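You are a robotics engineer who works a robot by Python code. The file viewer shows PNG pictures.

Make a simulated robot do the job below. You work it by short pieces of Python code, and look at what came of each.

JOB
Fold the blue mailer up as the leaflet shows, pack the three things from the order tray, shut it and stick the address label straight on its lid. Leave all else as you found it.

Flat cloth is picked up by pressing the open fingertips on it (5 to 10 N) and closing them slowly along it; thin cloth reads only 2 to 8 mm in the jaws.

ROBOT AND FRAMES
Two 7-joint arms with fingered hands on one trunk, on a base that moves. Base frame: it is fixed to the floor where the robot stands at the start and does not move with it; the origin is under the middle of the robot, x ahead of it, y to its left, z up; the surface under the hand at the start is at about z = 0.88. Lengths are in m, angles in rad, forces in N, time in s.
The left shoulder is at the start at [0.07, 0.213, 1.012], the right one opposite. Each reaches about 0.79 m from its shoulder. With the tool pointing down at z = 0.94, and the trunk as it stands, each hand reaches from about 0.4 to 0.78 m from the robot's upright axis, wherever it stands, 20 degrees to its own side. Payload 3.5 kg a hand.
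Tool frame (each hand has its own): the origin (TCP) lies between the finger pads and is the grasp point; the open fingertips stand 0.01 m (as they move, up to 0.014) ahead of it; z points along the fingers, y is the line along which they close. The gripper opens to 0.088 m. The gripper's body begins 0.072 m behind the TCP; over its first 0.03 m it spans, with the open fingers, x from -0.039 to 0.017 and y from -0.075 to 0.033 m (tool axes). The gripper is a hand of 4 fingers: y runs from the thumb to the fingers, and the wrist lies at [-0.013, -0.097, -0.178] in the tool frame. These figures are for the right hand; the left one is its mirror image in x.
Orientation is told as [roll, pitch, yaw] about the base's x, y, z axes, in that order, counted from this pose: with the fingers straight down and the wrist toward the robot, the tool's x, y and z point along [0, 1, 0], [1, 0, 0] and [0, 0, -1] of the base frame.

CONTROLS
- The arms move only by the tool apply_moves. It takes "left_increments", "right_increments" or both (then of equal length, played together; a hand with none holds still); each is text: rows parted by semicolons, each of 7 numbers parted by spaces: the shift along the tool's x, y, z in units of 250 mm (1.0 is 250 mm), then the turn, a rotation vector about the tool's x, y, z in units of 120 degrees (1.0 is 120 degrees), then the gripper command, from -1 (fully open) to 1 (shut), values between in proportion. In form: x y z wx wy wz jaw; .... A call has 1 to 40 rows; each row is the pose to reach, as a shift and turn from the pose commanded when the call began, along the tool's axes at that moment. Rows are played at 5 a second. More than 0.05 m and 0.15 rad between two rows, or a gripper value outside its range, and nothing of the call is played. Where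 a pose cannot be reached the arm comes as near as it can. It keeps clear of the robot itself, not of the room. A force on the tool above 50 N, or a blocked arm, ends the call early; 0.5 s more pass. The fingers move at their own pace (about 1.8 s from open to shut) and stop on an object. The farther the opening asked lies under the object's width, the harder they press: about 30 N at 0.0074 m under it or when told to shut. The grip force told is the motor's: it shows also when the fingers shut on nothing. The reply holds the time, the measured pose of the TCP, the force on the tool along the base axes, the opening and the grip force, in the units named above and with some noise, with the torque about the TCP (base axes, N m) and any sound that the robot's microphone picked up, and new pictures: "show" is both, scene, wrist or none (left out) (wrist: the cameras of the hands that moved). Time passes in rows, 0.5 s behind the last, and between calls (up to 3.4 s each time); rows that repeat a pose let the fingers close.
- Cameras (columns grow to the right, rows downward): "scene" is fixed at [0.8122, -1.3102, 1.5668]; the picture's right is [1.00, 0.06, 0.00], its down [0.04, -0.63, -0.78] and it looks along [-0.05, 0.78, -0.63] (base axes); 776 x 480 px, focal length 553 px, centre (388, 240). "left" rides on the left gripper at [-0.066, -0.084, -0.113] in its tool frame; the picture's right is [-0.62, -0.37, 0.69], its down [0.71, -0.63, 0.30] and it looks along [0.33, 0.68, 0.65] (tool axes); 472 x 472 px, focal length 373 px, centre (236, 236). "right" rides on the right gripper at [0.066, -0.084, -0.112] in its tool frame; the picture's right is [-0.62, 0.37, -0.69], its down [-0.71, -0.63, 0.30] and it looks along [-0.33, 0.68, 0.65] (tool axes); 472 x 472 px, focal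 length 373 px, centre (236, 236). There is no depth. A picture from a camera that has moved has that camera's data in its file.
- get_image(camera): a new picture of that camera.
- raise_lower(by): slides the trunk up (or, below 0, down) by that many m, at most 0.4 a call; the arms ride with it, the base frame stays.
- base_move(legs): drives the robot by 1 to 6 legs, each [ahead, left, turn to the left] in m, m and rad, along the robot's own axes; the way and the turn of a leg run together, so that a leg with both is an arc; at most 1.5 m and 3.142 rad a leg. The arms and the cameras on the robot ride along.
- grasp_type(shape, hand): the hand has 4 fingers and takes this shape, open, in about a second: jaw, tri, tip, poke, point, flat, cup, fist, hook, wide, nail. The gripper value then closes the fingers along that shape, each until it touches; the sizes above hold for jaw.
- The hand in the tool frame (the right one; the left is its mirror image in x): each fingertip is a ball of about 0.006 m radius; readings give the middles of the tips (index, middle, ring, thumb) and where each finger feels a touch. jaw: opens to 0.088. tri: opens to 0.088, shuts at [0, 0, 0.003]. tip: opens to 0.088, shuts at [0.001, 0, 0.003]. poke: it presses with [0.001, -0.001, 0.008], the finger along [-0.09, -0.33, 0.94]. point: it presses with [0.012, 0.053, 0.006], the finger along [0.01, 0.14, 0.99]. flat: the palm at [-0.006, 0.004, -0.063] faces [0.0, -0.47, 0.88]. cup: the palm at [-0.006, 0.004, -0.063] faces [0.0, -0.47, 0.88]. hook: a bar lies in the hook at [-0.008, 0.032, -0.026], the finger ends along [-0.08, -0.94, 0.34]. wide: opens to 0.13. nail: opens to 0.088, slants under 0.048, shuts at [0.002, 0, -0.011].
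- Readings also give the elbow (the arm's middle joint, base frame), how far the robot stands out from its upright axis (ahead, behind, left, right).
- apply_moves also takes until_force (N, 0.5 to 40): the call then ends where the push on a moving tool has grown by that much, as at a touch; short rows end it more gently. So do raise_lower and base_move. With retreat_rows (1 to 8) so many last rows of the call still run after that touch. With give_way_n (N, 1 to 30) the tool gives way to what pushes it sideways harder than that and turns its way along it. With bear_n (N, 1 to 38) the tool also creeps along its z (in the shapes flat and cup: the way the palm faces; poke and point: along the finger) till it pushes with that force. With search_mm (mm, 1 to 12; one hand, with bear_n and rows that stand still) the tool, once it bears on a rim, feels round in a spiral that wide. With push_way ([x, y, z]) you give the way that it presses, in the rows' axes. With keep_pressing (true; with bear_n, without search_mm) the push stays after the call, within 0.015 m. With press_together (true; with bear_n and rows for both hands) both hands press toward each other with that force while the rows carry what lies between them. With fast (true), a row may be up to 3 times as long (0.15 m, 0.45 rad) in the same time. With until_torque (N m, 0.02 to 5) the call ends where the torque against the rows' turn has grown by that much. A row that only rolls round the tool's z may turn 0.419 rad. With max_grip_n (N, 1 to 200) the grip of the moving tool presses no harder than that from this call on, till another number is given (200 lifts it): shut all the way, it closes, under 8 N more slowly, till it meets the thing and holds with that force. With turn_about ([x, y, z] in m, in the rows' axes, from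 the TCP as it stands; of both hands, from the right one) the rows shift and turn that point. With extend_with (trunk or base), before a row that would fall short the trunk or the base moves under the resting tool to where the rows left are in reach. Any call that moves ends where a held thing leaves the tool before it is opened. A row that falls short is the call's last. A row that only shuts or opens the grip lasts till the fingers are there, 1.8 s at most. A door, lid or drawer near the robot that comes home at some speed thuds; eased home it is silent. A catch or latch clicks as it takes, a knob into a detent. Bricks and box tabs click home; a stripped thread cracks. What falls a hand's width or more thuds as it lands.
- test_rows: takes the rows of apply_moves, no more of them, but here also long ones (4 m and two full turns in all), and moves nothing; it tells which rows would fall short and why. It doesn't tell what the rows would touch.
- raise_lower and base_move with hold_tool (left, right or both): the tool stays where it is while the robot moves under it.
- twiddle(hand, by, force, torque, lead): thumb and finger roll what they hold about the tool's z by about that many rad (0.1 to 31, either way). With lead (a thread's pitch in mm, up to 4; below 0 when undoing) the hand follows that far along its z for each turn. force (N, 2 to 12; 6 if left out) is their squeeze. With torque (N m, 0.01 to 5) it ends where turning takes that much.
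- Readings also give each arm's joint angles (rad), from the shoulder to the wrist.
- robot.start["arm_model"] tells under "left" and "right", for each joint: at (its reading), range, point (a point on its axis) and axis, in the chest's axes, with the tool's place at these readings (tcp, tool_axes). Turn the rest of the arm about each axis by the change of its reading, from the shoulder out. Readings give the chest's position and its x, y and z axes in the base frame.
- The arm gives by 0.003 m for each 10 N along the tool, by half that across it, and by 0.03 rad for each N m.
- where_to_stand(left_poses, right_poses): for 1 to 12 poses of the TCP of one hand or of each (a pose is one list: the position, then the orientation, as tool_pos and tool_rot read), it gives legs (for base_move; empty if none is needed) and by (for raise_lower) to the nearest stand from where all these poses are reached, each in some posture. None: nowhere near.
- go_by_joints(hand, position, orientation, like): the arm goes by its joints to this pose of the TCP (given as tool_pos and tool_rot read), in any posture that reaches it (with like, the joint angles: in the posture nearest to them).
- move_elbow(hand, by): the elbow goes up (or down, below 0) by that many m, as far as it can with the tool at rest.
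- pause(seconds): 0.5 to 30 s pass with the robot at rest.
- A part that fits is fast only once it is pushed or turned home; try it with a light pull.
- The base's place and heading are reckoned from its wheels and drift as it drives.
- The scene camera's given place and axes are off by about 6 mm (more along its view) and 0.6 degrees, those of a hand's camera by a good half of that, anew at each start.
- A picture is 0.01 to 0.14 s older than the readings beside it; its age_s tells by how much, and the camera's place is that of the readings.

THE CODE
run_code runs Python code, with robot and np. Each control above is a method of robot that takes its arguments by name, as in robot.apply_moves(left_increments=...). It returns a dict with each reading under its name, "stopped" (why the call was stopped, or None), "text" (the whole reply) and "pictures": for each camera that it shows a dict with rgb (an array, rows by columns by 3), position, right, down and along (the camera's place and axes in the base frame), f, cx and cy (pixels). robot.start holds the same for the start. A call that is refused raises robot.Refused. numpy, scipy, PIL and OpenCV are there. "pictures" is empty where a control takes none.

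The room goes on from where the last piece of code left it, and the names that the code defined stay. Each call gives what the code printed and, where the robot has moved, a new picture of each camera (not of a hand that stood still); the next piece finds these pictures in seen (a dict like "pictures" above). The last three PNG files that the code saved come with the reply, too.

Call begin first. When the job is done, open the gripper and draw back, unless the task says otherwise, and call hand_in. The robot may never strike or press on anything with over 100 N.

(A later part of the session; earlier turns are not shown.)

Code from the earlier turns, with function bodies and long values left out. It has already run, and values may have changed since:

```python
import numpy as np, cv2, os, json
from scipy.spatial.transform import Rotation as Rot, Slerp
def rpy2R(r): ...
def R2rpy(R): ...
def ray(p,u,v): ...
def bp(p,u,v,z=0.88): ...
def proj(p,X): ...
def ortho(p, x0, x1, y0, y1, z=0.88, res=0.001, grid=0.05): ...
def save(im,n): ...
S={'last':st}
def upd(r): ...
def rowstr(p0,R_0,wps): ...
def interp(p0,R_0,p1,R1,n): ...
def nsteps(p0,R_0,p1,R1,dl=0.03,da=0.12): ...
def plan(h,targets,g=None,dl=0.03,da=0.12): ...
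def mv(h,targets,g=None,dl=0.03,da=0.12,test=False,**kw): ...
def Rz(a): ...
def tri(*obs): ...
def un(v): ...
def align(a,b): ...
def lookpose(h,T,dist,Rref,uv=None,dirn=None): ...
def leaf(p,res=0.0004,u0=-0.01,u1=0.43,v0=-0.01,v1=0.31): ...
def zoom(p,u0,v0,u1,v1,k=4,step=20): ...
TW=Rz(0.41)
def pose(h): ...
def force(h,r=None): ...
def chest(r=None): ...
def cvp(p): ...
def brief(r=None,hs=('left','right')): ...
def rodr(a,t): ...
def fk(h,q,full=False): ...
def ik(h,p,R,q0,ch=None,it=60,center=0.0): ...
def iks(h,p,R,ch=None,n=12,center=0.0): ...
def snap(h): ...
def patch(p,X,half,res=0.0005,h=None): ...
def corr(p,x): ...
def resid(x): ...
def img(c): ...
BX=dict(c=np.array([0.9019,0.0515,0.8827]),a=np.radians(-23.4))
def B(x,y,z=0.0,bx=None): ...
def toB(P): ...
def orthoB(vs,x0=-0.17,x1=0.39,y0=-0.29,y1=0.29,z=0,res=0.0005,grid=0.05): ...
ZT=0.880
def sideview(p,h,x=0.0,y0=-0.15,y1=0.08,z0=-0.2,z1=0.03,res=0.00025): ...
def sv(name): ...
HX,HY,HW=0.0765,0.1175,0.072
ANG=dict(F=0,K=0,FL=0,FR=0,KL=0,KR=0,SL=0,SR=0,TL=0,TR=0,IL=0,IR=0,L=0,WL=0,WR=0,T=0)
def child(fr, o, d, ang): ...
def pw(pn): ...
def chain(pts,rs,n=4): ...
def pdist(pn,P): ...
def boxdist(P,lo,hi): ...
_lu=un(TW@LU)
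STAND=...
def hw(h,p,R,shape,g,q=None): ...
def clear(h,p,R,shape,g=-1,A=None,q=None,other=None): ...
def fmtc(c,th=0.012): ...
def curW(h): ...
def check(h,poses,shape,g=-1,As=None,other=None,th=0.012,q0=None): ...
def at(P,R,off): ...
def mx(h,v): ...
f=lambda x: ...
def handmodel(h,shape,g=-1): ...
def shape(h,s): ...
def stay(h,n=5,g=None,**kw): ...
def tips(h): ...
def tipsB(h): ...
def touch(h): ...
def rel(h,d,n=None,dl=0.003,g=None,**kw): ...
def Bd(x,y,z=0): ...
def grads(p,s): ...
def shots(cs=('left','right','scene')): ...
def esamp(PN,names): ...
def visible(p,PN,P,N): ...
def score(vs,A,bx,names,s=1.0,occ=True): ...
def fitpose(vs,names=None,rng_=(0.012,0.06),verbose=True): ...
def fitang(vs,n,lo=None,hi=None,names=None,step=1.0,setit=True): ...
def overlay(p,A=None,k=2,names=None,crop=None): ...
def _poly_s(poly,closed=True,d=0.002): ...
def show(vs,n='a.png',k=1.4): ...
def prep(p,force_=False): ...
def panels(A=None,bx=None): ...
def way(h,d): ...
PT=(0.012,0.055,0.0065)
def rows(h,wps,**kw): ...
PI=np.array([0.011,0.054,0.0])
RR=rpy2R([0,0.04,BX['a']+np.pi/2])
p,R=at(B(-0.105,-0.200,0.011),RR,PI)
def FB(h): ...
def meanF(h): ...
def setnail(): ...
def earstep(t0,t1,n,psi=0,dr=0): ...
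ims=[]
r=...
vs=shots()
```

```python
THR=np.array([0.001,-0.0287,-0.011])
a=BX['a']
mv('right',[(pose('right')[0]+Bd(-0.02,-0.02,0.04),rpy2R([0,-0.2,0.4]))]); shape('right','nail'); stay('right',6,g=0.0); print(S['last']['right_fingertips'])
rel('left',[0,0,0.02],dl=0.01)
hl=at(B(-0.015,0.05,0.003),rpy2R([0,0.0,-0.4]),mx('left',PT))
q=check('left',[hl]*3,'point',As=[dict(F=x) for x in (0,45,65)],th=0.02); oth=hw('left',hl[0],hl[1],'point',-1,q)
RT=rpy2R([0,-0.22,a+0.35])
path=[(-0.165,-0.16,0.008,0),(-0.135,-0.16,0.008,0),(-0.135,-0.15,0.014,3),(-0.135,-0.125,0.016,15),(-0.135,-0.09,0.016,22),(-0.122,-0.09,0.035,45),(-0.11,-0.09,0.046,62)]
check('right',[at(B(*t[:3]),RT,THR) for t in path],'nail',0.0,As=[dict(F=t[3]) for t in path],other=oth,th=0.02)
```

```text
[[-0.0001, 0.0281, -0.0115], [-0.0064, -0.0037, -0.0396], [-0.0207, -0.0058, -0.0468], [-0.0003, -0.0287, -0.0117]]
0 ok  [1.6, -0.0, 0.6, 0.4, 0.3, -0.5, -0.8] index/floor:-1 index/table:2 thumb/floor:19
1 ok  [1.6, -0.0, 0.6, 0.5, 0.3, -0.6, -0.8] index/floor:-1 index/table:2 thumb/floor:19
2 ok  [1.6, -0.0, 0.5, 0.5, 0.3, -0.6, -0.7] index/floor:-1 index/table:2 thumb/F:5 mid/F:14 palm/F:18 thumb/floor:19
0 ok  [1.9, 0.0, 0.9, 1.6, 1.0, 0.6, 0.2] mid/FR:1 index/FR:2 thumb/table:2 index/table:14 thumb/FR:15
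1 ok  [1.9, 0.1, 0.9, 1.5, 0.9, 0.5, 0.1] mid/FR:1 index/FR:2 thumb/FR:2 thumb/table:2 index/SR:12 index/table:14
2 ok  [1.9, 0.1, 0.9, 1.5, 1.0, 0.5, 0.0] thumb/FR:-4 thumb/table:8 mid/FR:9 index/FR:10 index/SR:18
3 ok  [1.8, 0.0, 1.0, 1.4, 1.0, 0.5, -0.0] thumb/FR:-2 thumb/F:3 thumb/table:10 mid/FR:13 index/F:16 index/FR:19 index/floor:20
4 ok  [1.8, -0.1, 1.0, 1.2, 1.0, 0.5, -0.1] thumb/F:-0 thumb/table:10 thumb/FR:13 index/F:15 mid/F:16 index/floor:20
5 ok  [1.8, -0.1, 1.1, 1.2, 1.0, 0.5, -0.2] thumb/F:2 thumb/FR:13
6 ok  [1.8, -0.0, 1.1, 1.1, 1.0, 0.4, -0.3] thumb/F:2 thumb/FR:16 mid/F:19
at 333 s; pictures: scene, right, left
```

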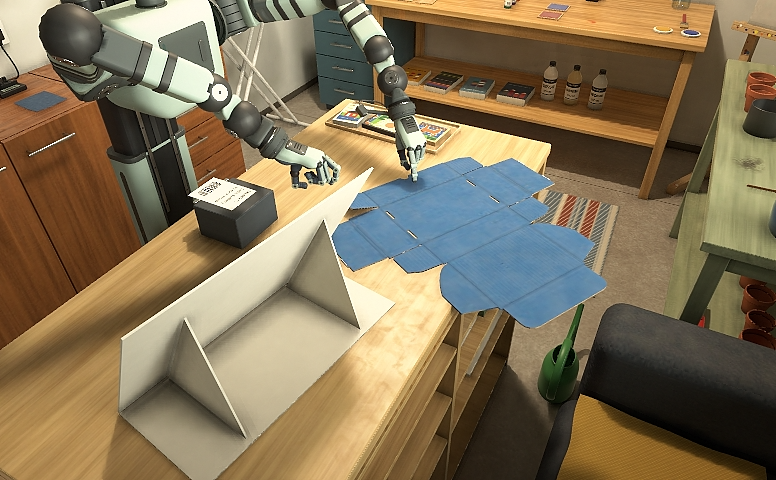

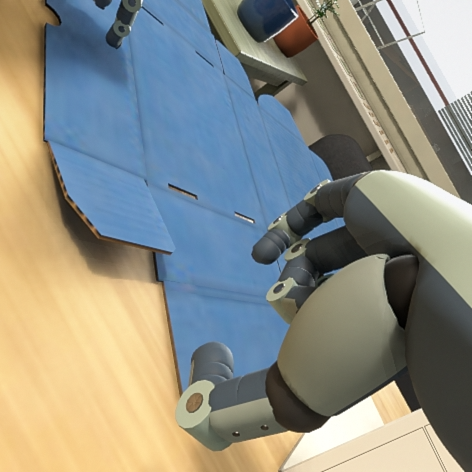

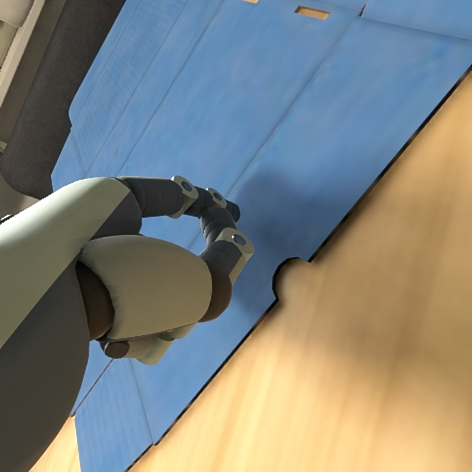

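```python
mv('left',[(hl[0]+[0,0,0.02],hl[1]),(hl[0]+[0,0,0.004],hl[1])],dl=0.015)
r=stay('left',10,bear_n=10,keep_pressing=True); print(tipsB('left')[0])
RT=rpy2R([0,-0.25,a+0.3])
mv('right',[at(B(-0.168,-0.155,0.04),RT,THR),at(B(-0.168,-0.155,0.012),RT,THR)],dl=0.015); print(tipsB('right')[3])
def goto(h,P,R,off,dl=0.004,**kw):
    r=mv(h,[at(P,R,off)],dl=dl,**kw); return r
goto('right',B(-0.166,-0.156,0.009),RT,THR); print(tipsB('right')[3],touch('right'))
goto('right',B(-0.136,-0.156,0.009),RT,THR); print(tipsB('right')[3],FB('right'),touch('right'))
goto('right',B(-0.136,-0.125,0.010),RT,THR,dl=0.003); print(tipsB('right')[3],FB('right'),touch('right'))
goto('right',B(-0.136,-0.095,0.011),RT,THR,dl=0.003); print(tipsB('right')[3],FB('right'),touch('right'))
vs=shots(); fitang(vs,'F',0,40); fitang(vs,'FR',0,50); show(vs)
```

```text
[-0.0111  0.053   0.0063]
[-0.1685 -0.1561  0.0134]
[-0.1645 -0.1558  0.009 ] None
[-0.1348 -0.1571  0.0081] [ 0.7 -0.1  0.2] None
[-0.1372 -0.129   0.0114] [-2.2 -4.7  0. ] right_touch: [-, -, [-0.0248, -0.0053, -0.0276], [0.0018, -0.0266, -0.0144]]
[-0.1384 -0.0949  0.0105] [-2.3 -4.4 -0.3] right_touch: [-, -, -, [0.0029, -0.0262, -0.0151]]
F=0.5 (35/17); FR=2.0 (13/8);
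at 348 s; pictures: scene, right, left, a.png
```

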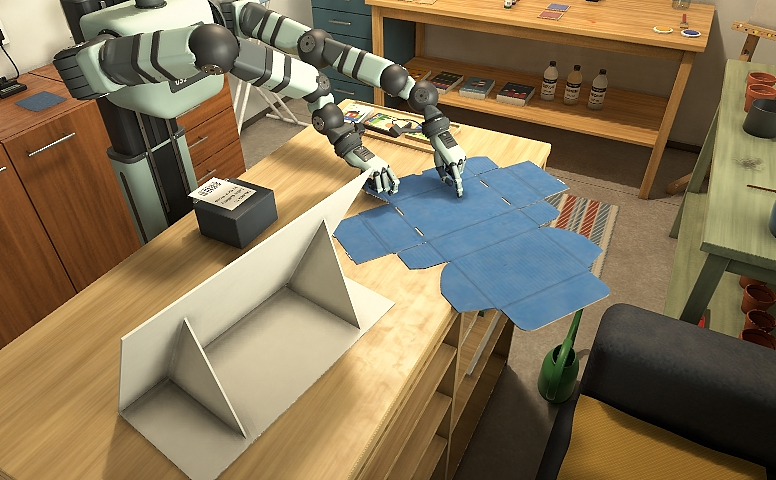

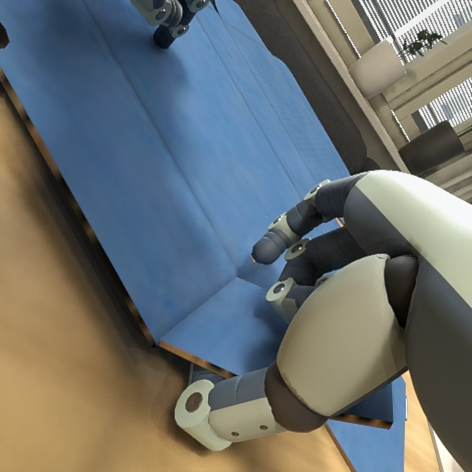

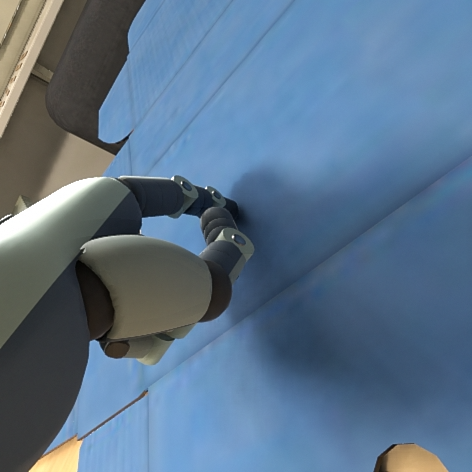

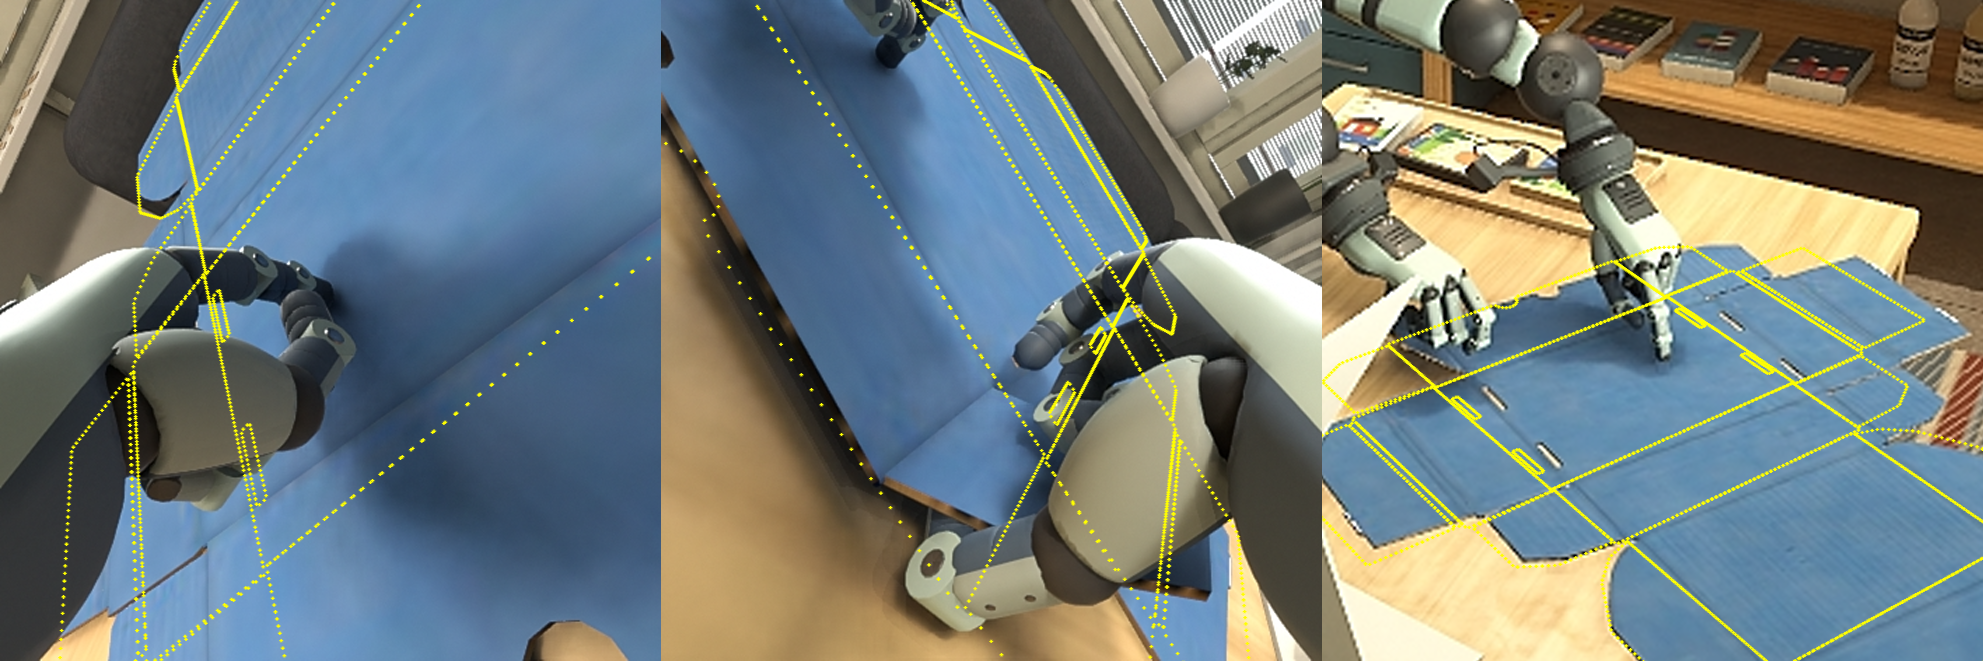

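```python
FLAT=['floor','K','KL','KR','SL','SR','TL','TR','IL','IR','L','WL','WR','T']
BX['c']=B(0.01,0.03); ANG['F']=8; ANG['FR']=25
fitpose(vs,FLAT,rng_=(0.02,0.1)); fitang(vs,'F',0,40); fitang(vs,'FR',0,60); show(vs); print(tipsB('right'),tipsB('left')[0]); brief()
```

```text
box [0.9313 0.0609 0.88  ] a=-33.20 score 619
F=2.8 (55/25); FR=41.0 (17/10); [[-0.0854 -0.1064  0.0246]
 [-0.118  -0.1265  0.0438]
 [-0.1154 -0.1407  0.0497]
 [-0.1366 -0.1265  0.0105]] [-0.0222  0.0359  0.0076]
t=347.5 stop=None
 L p=[0.8879, 0.1339, 0.8852] rpy=[0.001, -0.034, -0.393] F=[2.1, 2.0, 10.5] gap=0.0002 gf=0.1 q=[1.53, -0.06, 0.6, 0.23, 0.32, -0.62, -0.84]
 R p=[0.7778, 0.0233, 0.8864] rpy=[-0.002, -0.253, -0.19] F=[-4.1, -2.8, -0.3] gap=0.0438 gf=0.0 q=[1.86, -0.2, 0.79, 1.23, 0.96, 0.36, 0.14]
  > left_touch: [[-0.014, 0.0559, 0.0044], -, -, -]
  > right_touch: [-, -, -, [0.0029, -0.0262, -0.0151]]
at 348 s; pictures: a.png
```

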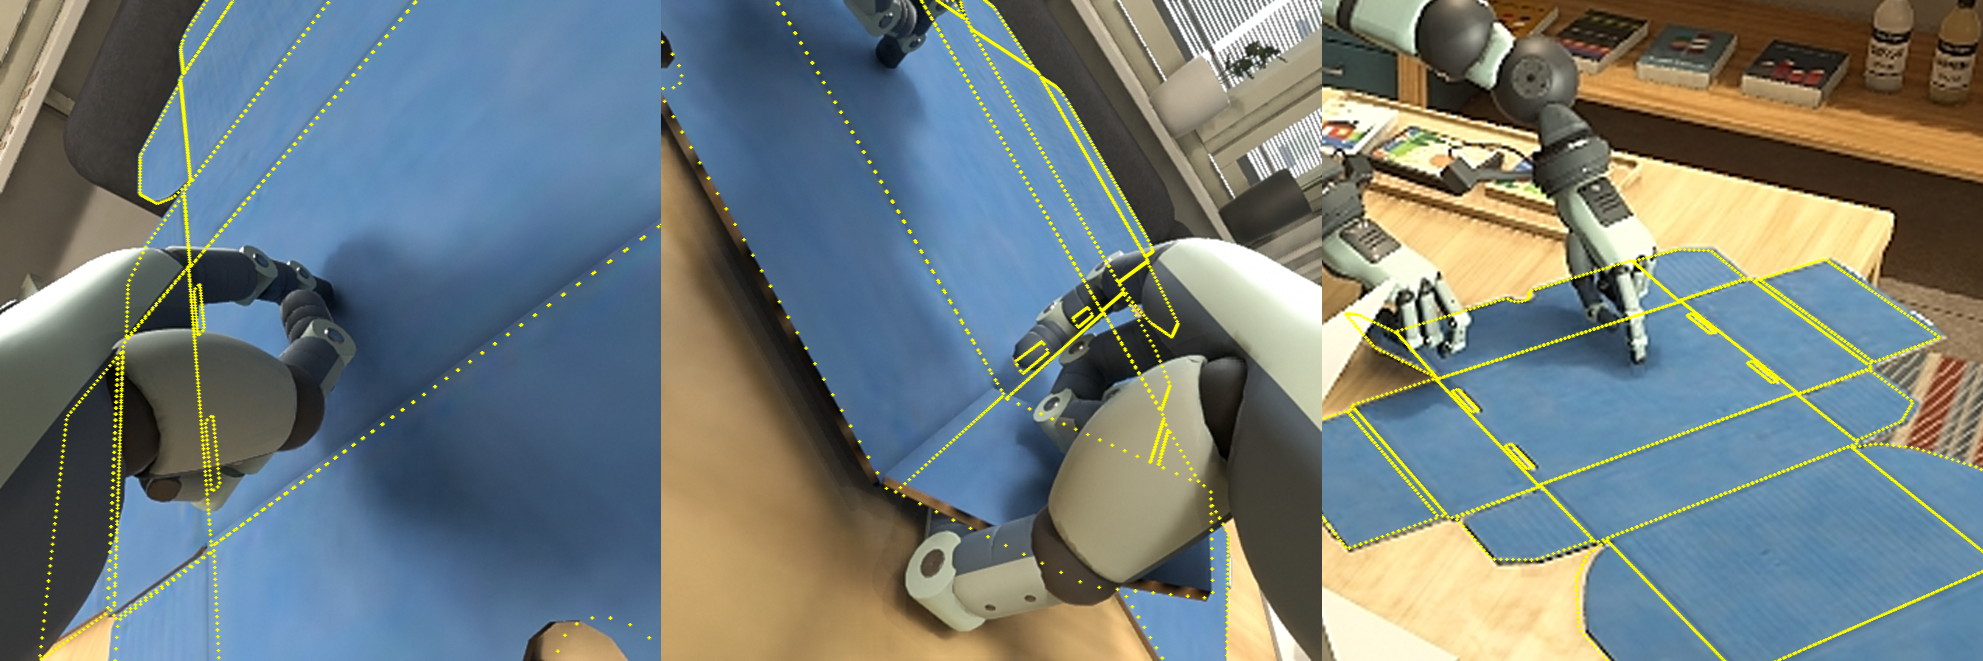

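```python
def arcpts(c,hinge,axis,angs):
    return [hinge+Rot.from_rotvec(un(axis)*np.radians(t)).as_matrix()@(c-hinge) for t in angs]
def arc(h,off,hinge,axis,deg,n,shift=(0,0,0),rot=0.0,hold=3,**kw):
    p,R=pose(h); c=p+R@np.array(off); w=[]
    for i in range(1,n+1):
        s=i/n; P=arcpts(c,hinge,axis,[deg*s])[0]+np.array(shift)*s
        w.append(at(P,Rot.from_rotvec(un(axis)*np.radians(deg*s*rot)).as_matrix()@R,off))
    return rows(h,w+[w[-1]]*hold,**kw)
stay('left',6,bear_n=14,keep_pressing=True)
r=arc('right',THR+[0,0.003,-0.004],B(-HX,0,0.002),Bd(0,1,0),18,8,shift=Bd(0,-0.001,0)); print(meanF('right'),tipsB('right')[3],touch('right'))
vs=shots(); fitpose(vs,FLAT,rng_=(0.004,0.02)); fitang(vs,'F',0,40); fitang(vs,'FR',0,70); show(vs)
```

```text
[-1.2 -1.7 -4.4] [-0.1289 -0.1257  0.0269] right_touch: [-, -, [-0.0254, -0.0062, -0.0291], [0.0036, -0.0259, -0.0128]]
box [0.9334 0.0601 0.88  ] a=-33.02 score 673
F=17.5 (72/53); FR=52.0 (13/8);
at 352 s; pictures: scene, right, a.png
```

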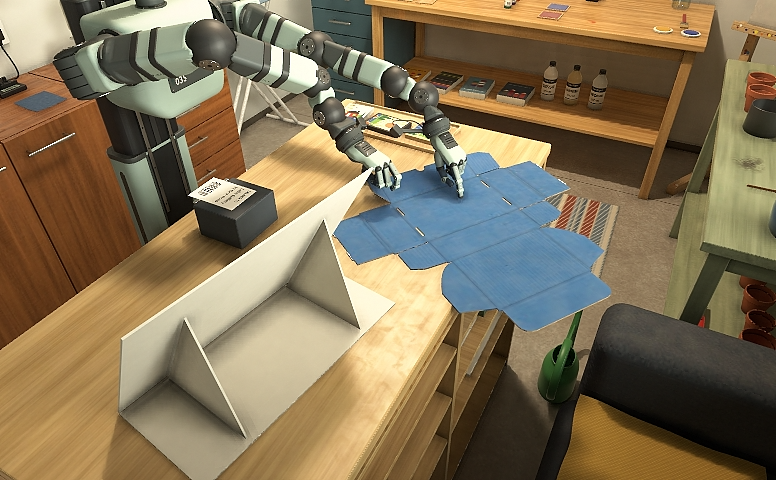

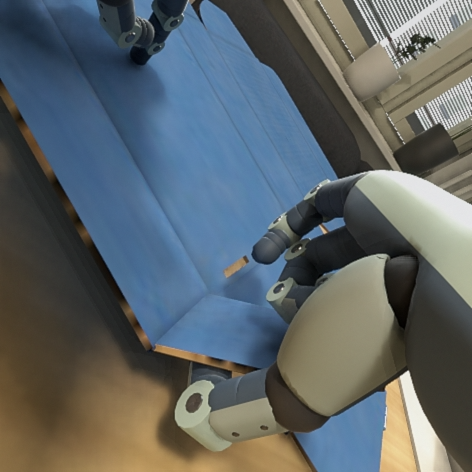

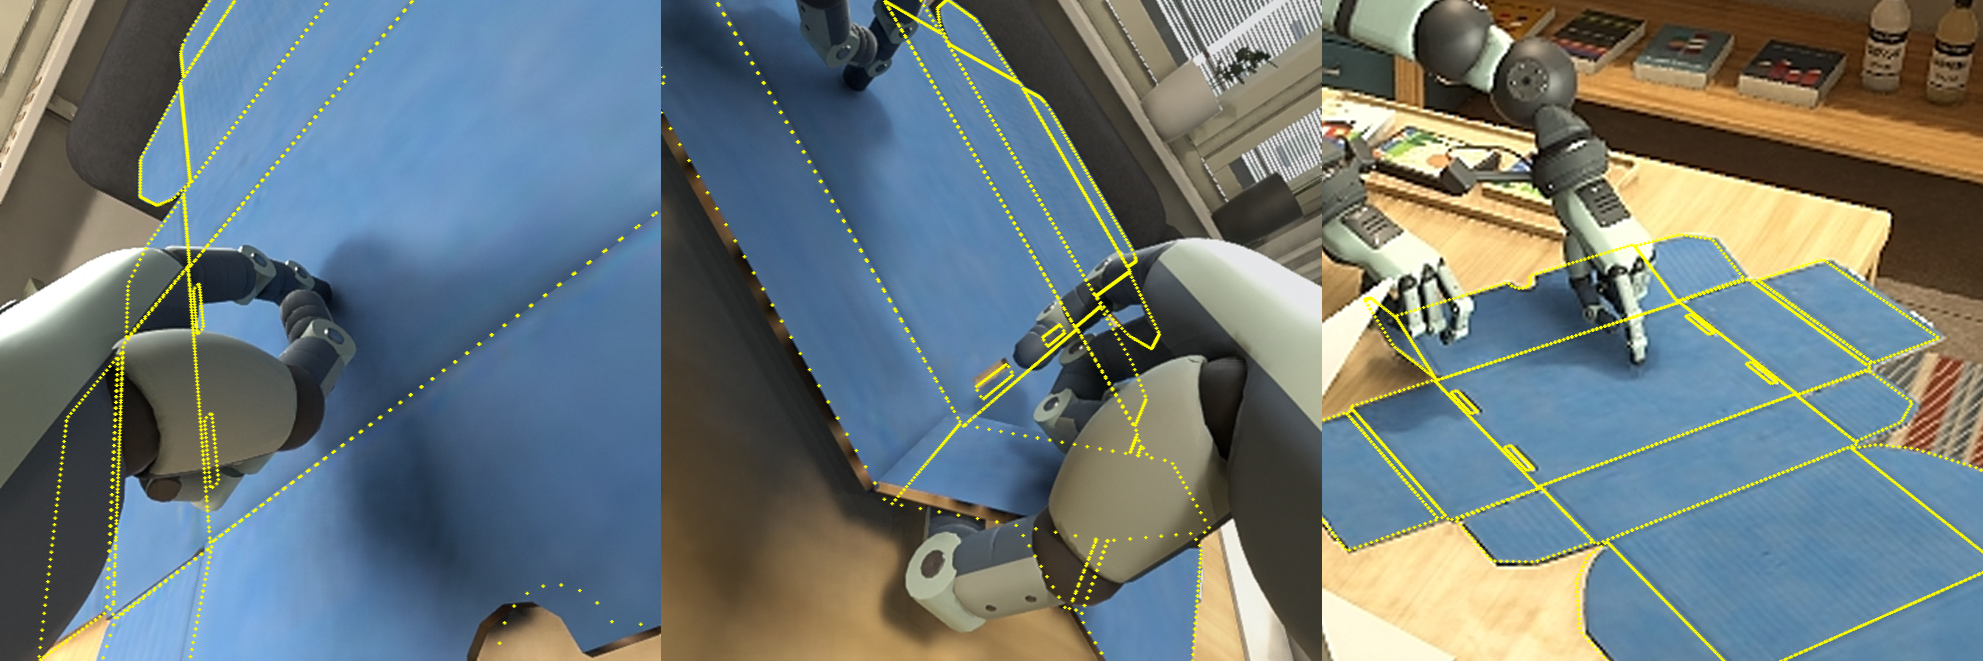

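```python
for k in range(3):
    r=arc('right',THR+[0,0.003,-0.003],B(-HX,0,0.002),Bd(0,1,0),12,5,shift=Bd(0,0.0005,0),rot=0.3); print(meanF('right'),tipsB('right')[3],touch('right'))
    if touch('right') is None: break
vs=shots(); fitpose(vs,FLAT,rng_=(0.004,0.02)); fitang(vs,'F',0,75); fitang(vs,'FR',0,70); show(vs); brief()
```

```text
[-1.  -2.5 -5.6] [-0.123  -0.1254  0.0421] right_touch: [-, -, [-0.0258, -0.0069, -0.0296], [0.0025, -0.0264, -0.0137]]
[-2.9 -3.9 -4.9] [-0.114  -0.1259  0.0475] right_touch: [-, -, [-0.0261, -0.0063, -0.0305], [0.0034, -0.026, -0.0133]]
[-3.8 -4.4 -4.3] [-0.1031 -0.1254  0.0536] right_touch: [-, -, [-0.0251, -0.0063, -0.0316], [0.0025, -0.0258, -0.0126]]
box [0.9375 0.058  0.88  ] a=-32.03 score 557
F=47.5 (96/62); FR=2.8 (13/9); t=357.8 stop=None
 L p=[0.8899, 0.1325, 0.8856] rpy=[-0.0, -0.043, -0.392] F=[5.3, 0.0, 14.2] gap=0.0001 gf=0.1 q=[1.52, -0.06, 0.55, 0.21, 0.27, -0.63, -0.78]
 R p=[0.8083, 0.0063, 0.9238] rpy=[0.074, -0.085, -0.2] F=[-5.9, -1.4, -4.5] gap=0.0443 gf=0.0 q=[1.91, -0.1, 0.83, 1.09, 0.86, 0.08, -0.05]
  > left_mean force: [4.36, -2.02, 13.97]
  > left_touch: [[-0.014, 0.0565, 0.0037], -, -, -]
  > right_mean force: [-5.76, 0.75, -4.29]
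  > right_touch: [-, -, [-0.0251, -0.0063, -0.0316], [0.0025, -0.0258, -0.0126]]
at 358 s; pictures: scene, right, a.png
```

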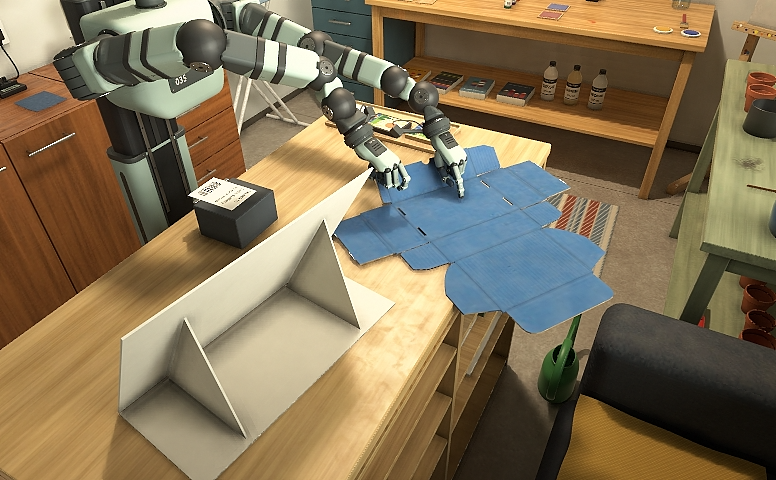

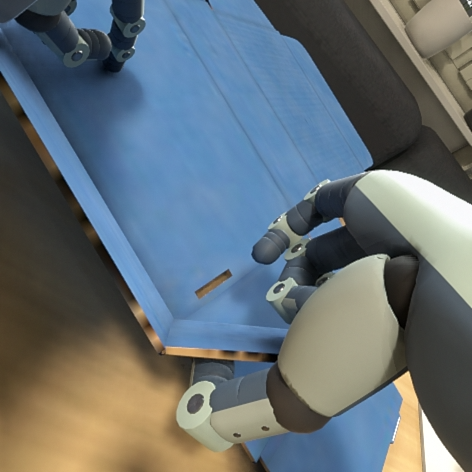

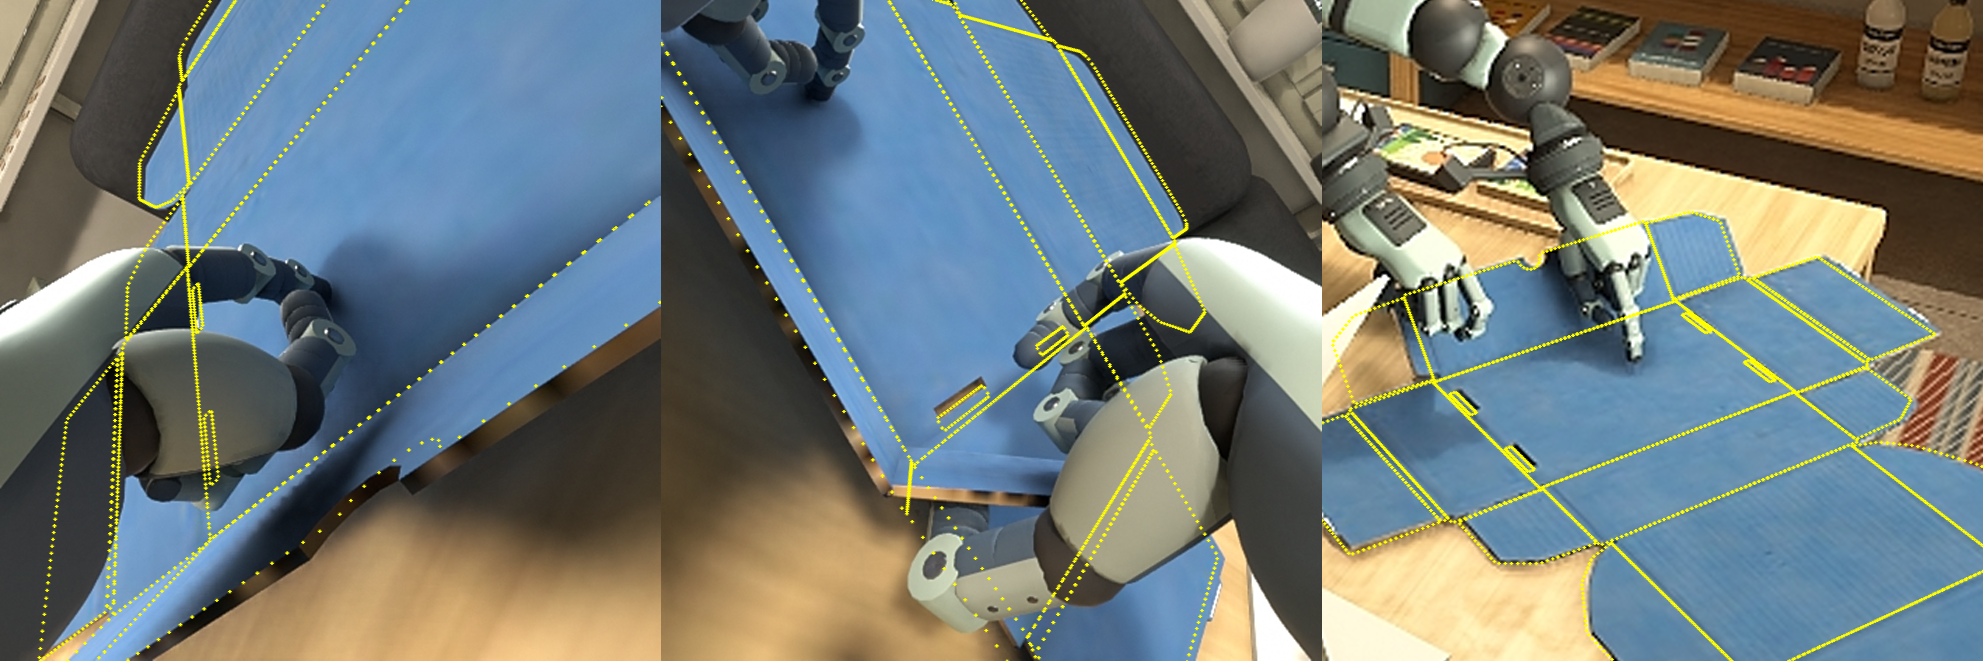

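```python
for k in range(3):
    r=arc('right',THR+[0,0.003,-0.003],B(-HX,0,0.002),Bd(0,1,0),-10,4,shift=Bd(0,-0.001,0),rot=0.3); print(meanF('right'),tipsB('right')[3],touch('right'))
rel('right',Bd(-0.02,-0.003,0.0),dl=0.005); rel('right',Bd(-0.02,-0.003,0.06),dl=0.015)
rel('left',[0,0,0.08],dl=0.015)
vs=shots(); fitpose(vs,FLAT,rng_=(0.004,0.02)); fitang(vs,'F',0,75); fitang(vs,'FR',0,70); fitang(vs,'FL',-5,20); show(vs); brief()
```

```text
[-1.5 -2.3 -3.3] [-0.1183 -0.1231  0.0468] right_touch: [-, -, [-0.0248, -0.0067, -0.0308], [0.004, -0.0254, -0.0123]]
[-0.2 -0.9 -0.9] [-0.1267 -0.1256  0.0412] right_touch: [-, -, -, [0.0039, -0.0244, -0.0143]]
[ 0.  -0.5 -0.2] [-0.1331 -0.1254  0.0331] None
box [0.9332 0.0647 0.88  ] a=-32.60 score 800
F=26.0 (117/75); FR=34.0 (35/16); FL=3.8 (25/19); t=368.1 stop=None
 L p=[0.8873, 0.1294, 0.9528] rpy=[-0.001, -0.002, -0.401] F=[-0.7, -0.9, 0.3] gap=0.0000 gf=0.0 q=[1.76, -0.02, 0.52, 0.45, 0.31, -0.66, -0.73]
 R p=[0.7522, 0.0312, 0.965] rpy=[0.019, -0.22, -0.193] F=[0.3, 0.3, 0.1] gap=0.0435 gf=0.1 q=[2.07, -0.14, 0.93, 1.42, 1.08, 0.27, 0.2]
at 368 s; pictures: scene, right, left, a.png
```

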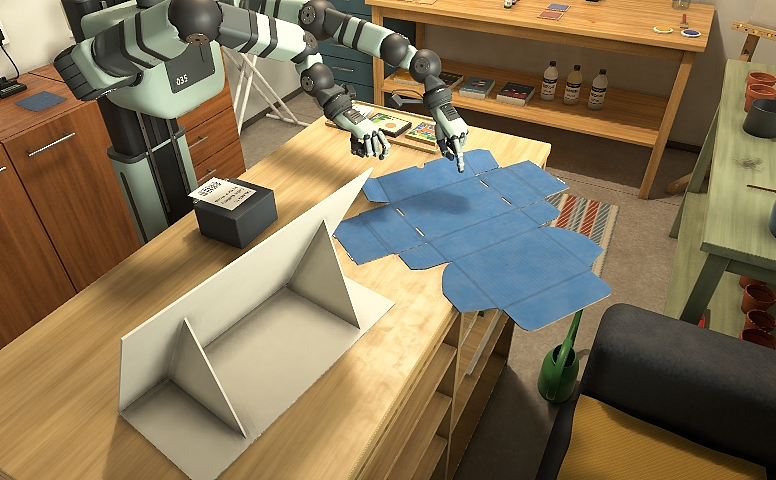

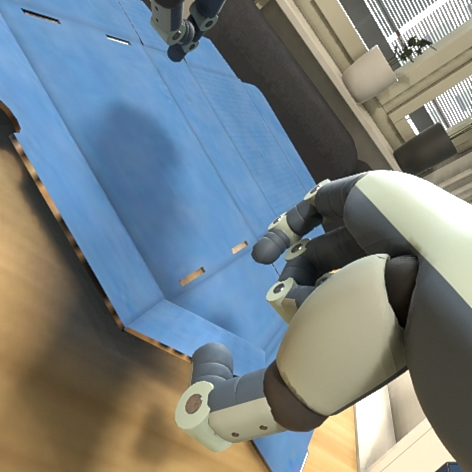

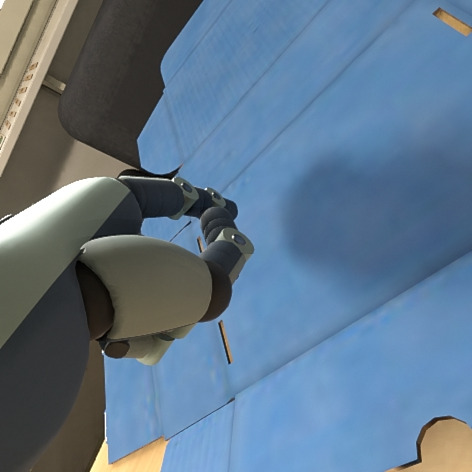

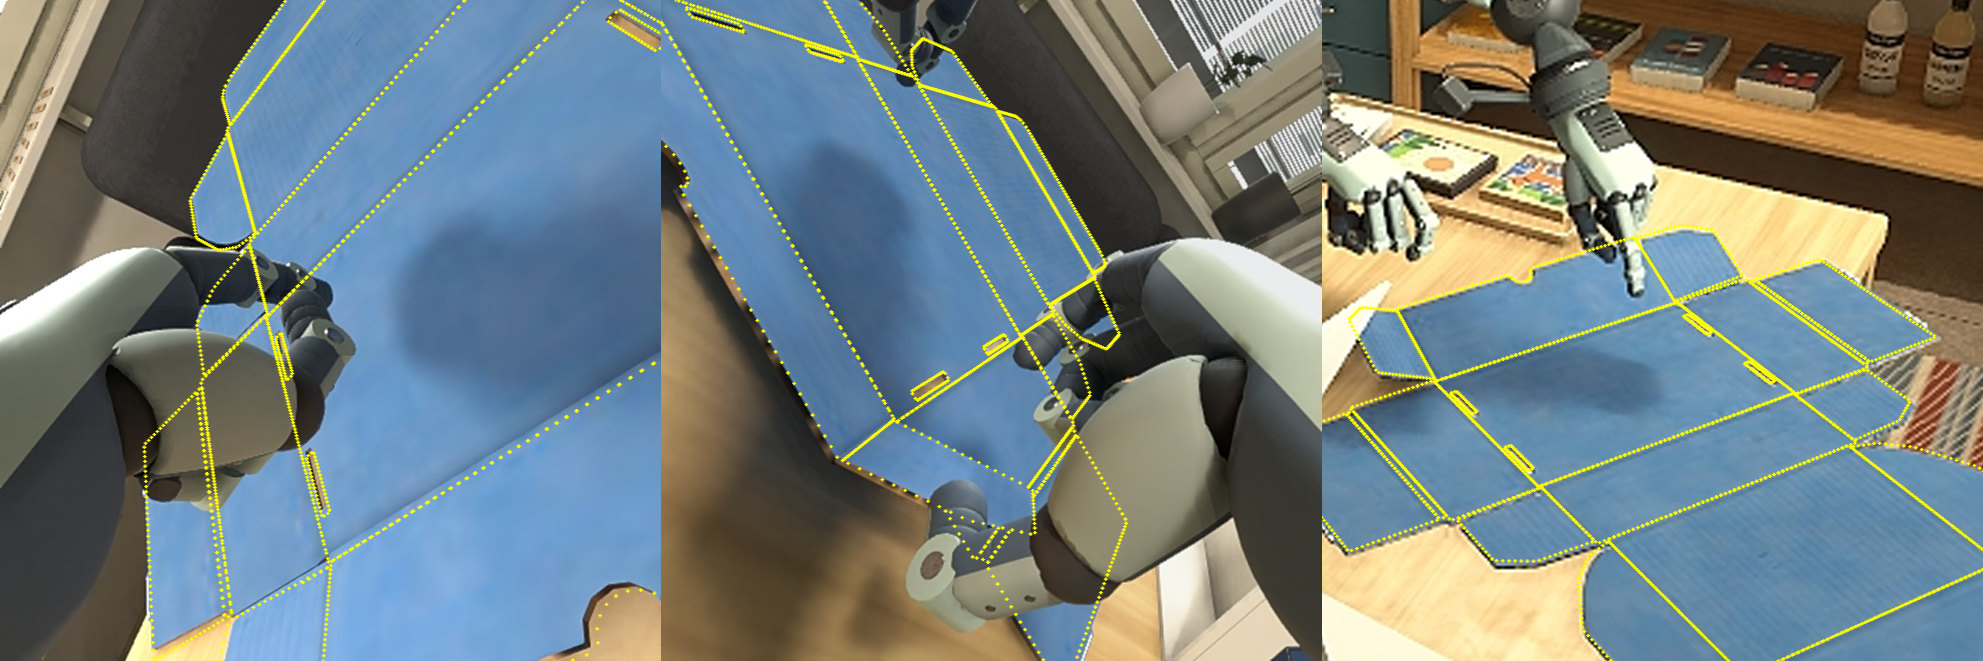

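```python
ANG['FL']=0
OBS={'tray':([0.47,0.25,0.8],[0.812,0.41,0.893]),'things':([0.49,0.268,0.8],[0.795,0.40,0.906]),'disp':([0.478,-0.268,0.8],[0.622,-0.148,0.953])}
STB=((np.array([0.772,-0.232,0.883]),np.array([_lu,un(np.cross([0,0,1],_lu)),[0,0,1]]).T),np.array([[0,0],[0.42,0],[0.42,0.192],[0,0.192]]))
def room(c,a,A=None):
    PN=panels(A,dict(c=np.array([c[0],c[1],ZT]),a=np.radians(a))); P,T,N=esamp(PN,list(PN)); out=[]
    for k,(lo,hi) in OBS.items():
        d=boxdist(P,lo,hi); out.append('%s/%s %.0f'%(k,N[d.argmin()],d.min()*1000))
    d=np.minimum(pdist(STAND,P),pdist(STB,P)); out.append('stand/%s %.0f'%(N[d.argmin()],d.min()*1000))
    return '  '.join(out)
for c,a in (((0.933,0.065),-32.6),((0.89,0.06),-34),((0.85,0.06),-35),((0.84,0.06),-35),((0.85,0.07),-38)): print(c,a,room(c,a))
for c,a in (((0.79,0.10),-45),((0.80,0.10),-45),((0.80,0.09),-42),((0.80,0.08),-38),((0.78,0.115),-52)): print(c,a,room(c,a,dict(F=90,FR=0)))
TI=np.array([0.0,0.047,0.002])
def tiphold(h,xy,relyaw,pitch=-0.01,z=0.003):
    return at(B(xy[0],xy[1],z+0.0055),rpy2R([0,pitch,BX['a']+relyaw]),TI)
hp=tiphold('right',(0.02,-0.085),1.0); print(hp[0])
check('right',[hp],'tip',th=0.03)
```

```text
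(0.933, 0.065) -32.6 tray/F 64  things/F 85  disp/IR 110  stand/IR 44
(0.89, 0.06) -34 tray/F 36  things/F 55  disp/IR 65  stand/IR 34
(0.85, 0.06) -35 tray/FL 20  things/FL 27  disp/IR 33  stand/WR 27
(0.84, 0.06) -35 tray/FL 20  things/FL 19  disp/IR 27  stand/WR 24
(0.85, 0.07) -38 tray/F 19  things/F 27  disp/IR 44  stand/WR 28
(0.79, 0.1) -45 tray/SL 13  things/SL 37  disp/IR 26  stand/WR 32
(0.8, 0.1) -45 tray/SL 20  things/SL 45  disp/IR 33  stand/WR 34
(0.8, 0.09) -42 tray/SL 20  things/SL 45  disp/IR 28  stand/WR 30
(0.8, 0.08) -38 tray/SL 17  things/SL 42  disp/IR 21  stand/WR 30
(0.78, 0.115) -52 tray/floor 10  things/F 35  disp/IR 43  stand/T 23
[ 0.86151736 -0.03735985  0.89002991]
0 ok  [1.7, -0.0, 0.7, 0.7, 0.4, -0.4, -0.8] index/floor:-2 thumb/SR:-1 index/table:2 thumb/table:3 thumb/TR:18 thumb/IR:24 thumb/FR:27 mid/floor:27 mid/SR:27 index/SR:29
at 368 s; pictures: none, as the robot has not moved
```

```python
mv('left',[([0.74,0.27,1.08],rpy2R([0,0.1,-0.5]))])
rel('right',[0,0,0.04],dl=0.02); shape('right','tip')
mv('right',[(hp[0]+[0,0,0.06],hp[1]),(hp[0]+[0,0,0.006],hp[1])],dl=0.02)
r=stay('right',12,bear_n=7); print(tipsB('right'),touch('right'),meanF('right'))
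def drag(h,c,a,N=7,dl=0.008,da=0.04):
    p,R=pose(h); c0=BX['c'].copy(); a0=BX['a']; c1=np.array([c[0],c[1],ZT]); a1=np.radians(a)
    n=int(max(2,np.ceil(np.linalg.norm(c1-c0)/dl),np.ceil(abs(a1-a0)/da))); w=[]
    for i in range(1,n+1):
        s=i/n; Rr=Rz((a1-a0)*s); w.append((c0+(c1-c0)*s+Rr@(p-c0),Rr@R))
    r=rows(h,w+[w[-1]]*2,bear_n=N); BX['c']=c1; BX['a']=a1; return r
r=drag('right',(0.85,0.06),-35); brief(hs=['right'])
vs=shots(); fitpose(vs,FLAT,rng_=(0.02,0.1)); show(vs)
```

```text
[[ 0.0228 -0.086   0.0076]
 [ 0.0007 -0.131   0.0488]
 [ 0.0117 -0.1407  0.0552]
 [-0.0297 -0.1672  0.0077]] right_touch: [[0.0019, 0.0486, 0.0074], -, -, [0.0005, -0.0507, 0.0065]] [0.4 0.7 5. ]
t=383.3 stop=None
 R p=[0.7756, -0.04, 0.8917] rpy=[-0.008, -0.021, 0.388] F=[1.4, -0.5, 7.6] gap=0.0708 gf=0.0 q=[1.96, 0.2, 0.7, 1.4, 0.42, 0.03, -0.63]
  > left_mean force: [-0.03, 0.17, 0.18]
  > right_mean force: [1.74, -1.32, 7.93]
  > right_touch: [[0.0029, 0.0443, 0.0085], -, -, [0.001, -0.0495, 0.0071]]
box [0.8588 0.0816 0.88  ] a=-35.22 score 273
at 386 s; pictures: scene, right, left, a.png
```

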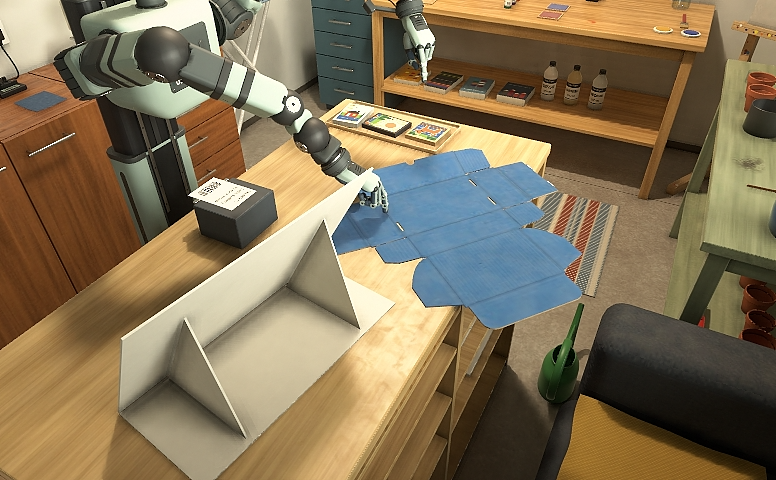

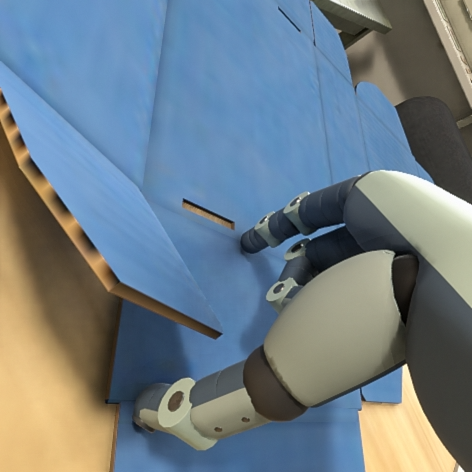

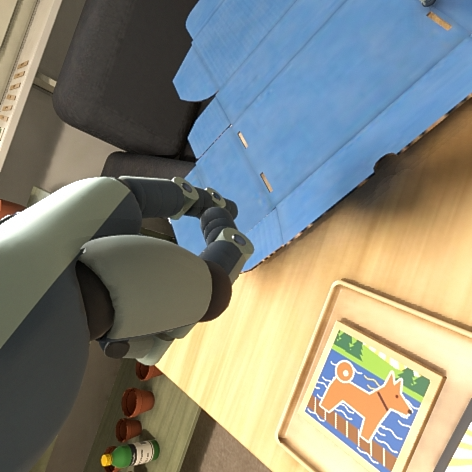

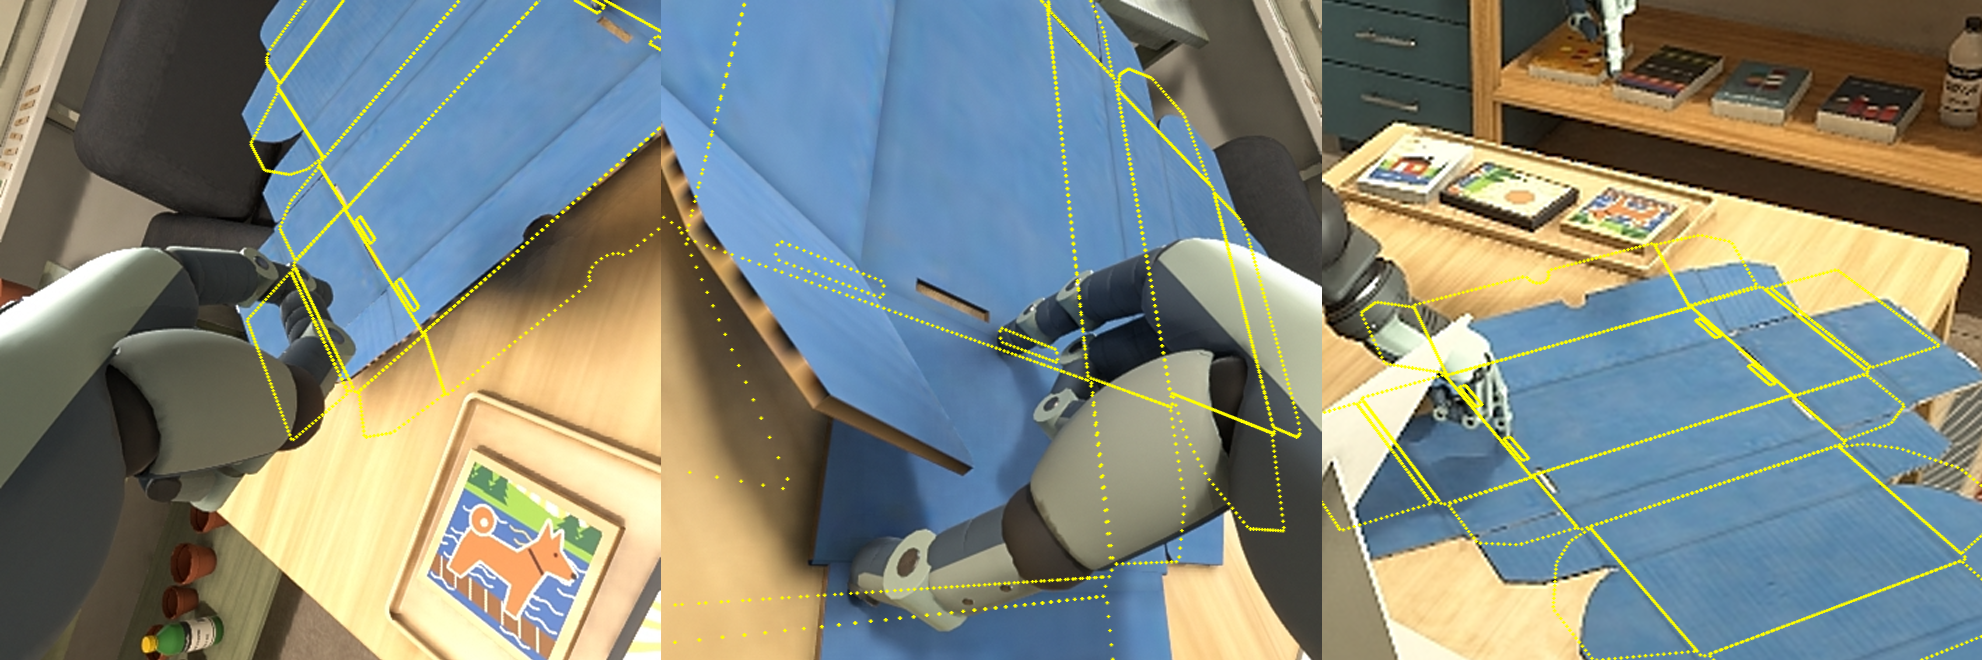

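```python
BX['c']=np.array([0.905,0.055,ZT]); BX['a']=np.radians(-35)
fitpose(vs[2:],FLAT,rng_=(0.025,0.1)); fitpose(vs,None,rng_=(0.005,0.02)); show(vs); print(tipsB('right'), S['last']['right_fingertips'])
```

```text
box [0.8968 0.0548 0.88  ] a=-37.04 score 297
box [0.9    0.0568 0.88  ] a=-37.58 score 972
[[-0.0197 -0.118   0.0088]
 [-0.0365 -0.1595  0.0513]
 [-0.0252 -0.1687  0.0577]
 [-0.0655 -0.1901  0.0093]] [[0.0003, 0.0398, 0.0037], [-0.0064, -0.0037, -0.0396], [-0.0209, -0.0058, -0.046], [0.0036, -0.0456, 0.0014]]
at 386 s; pictures: a.png
```

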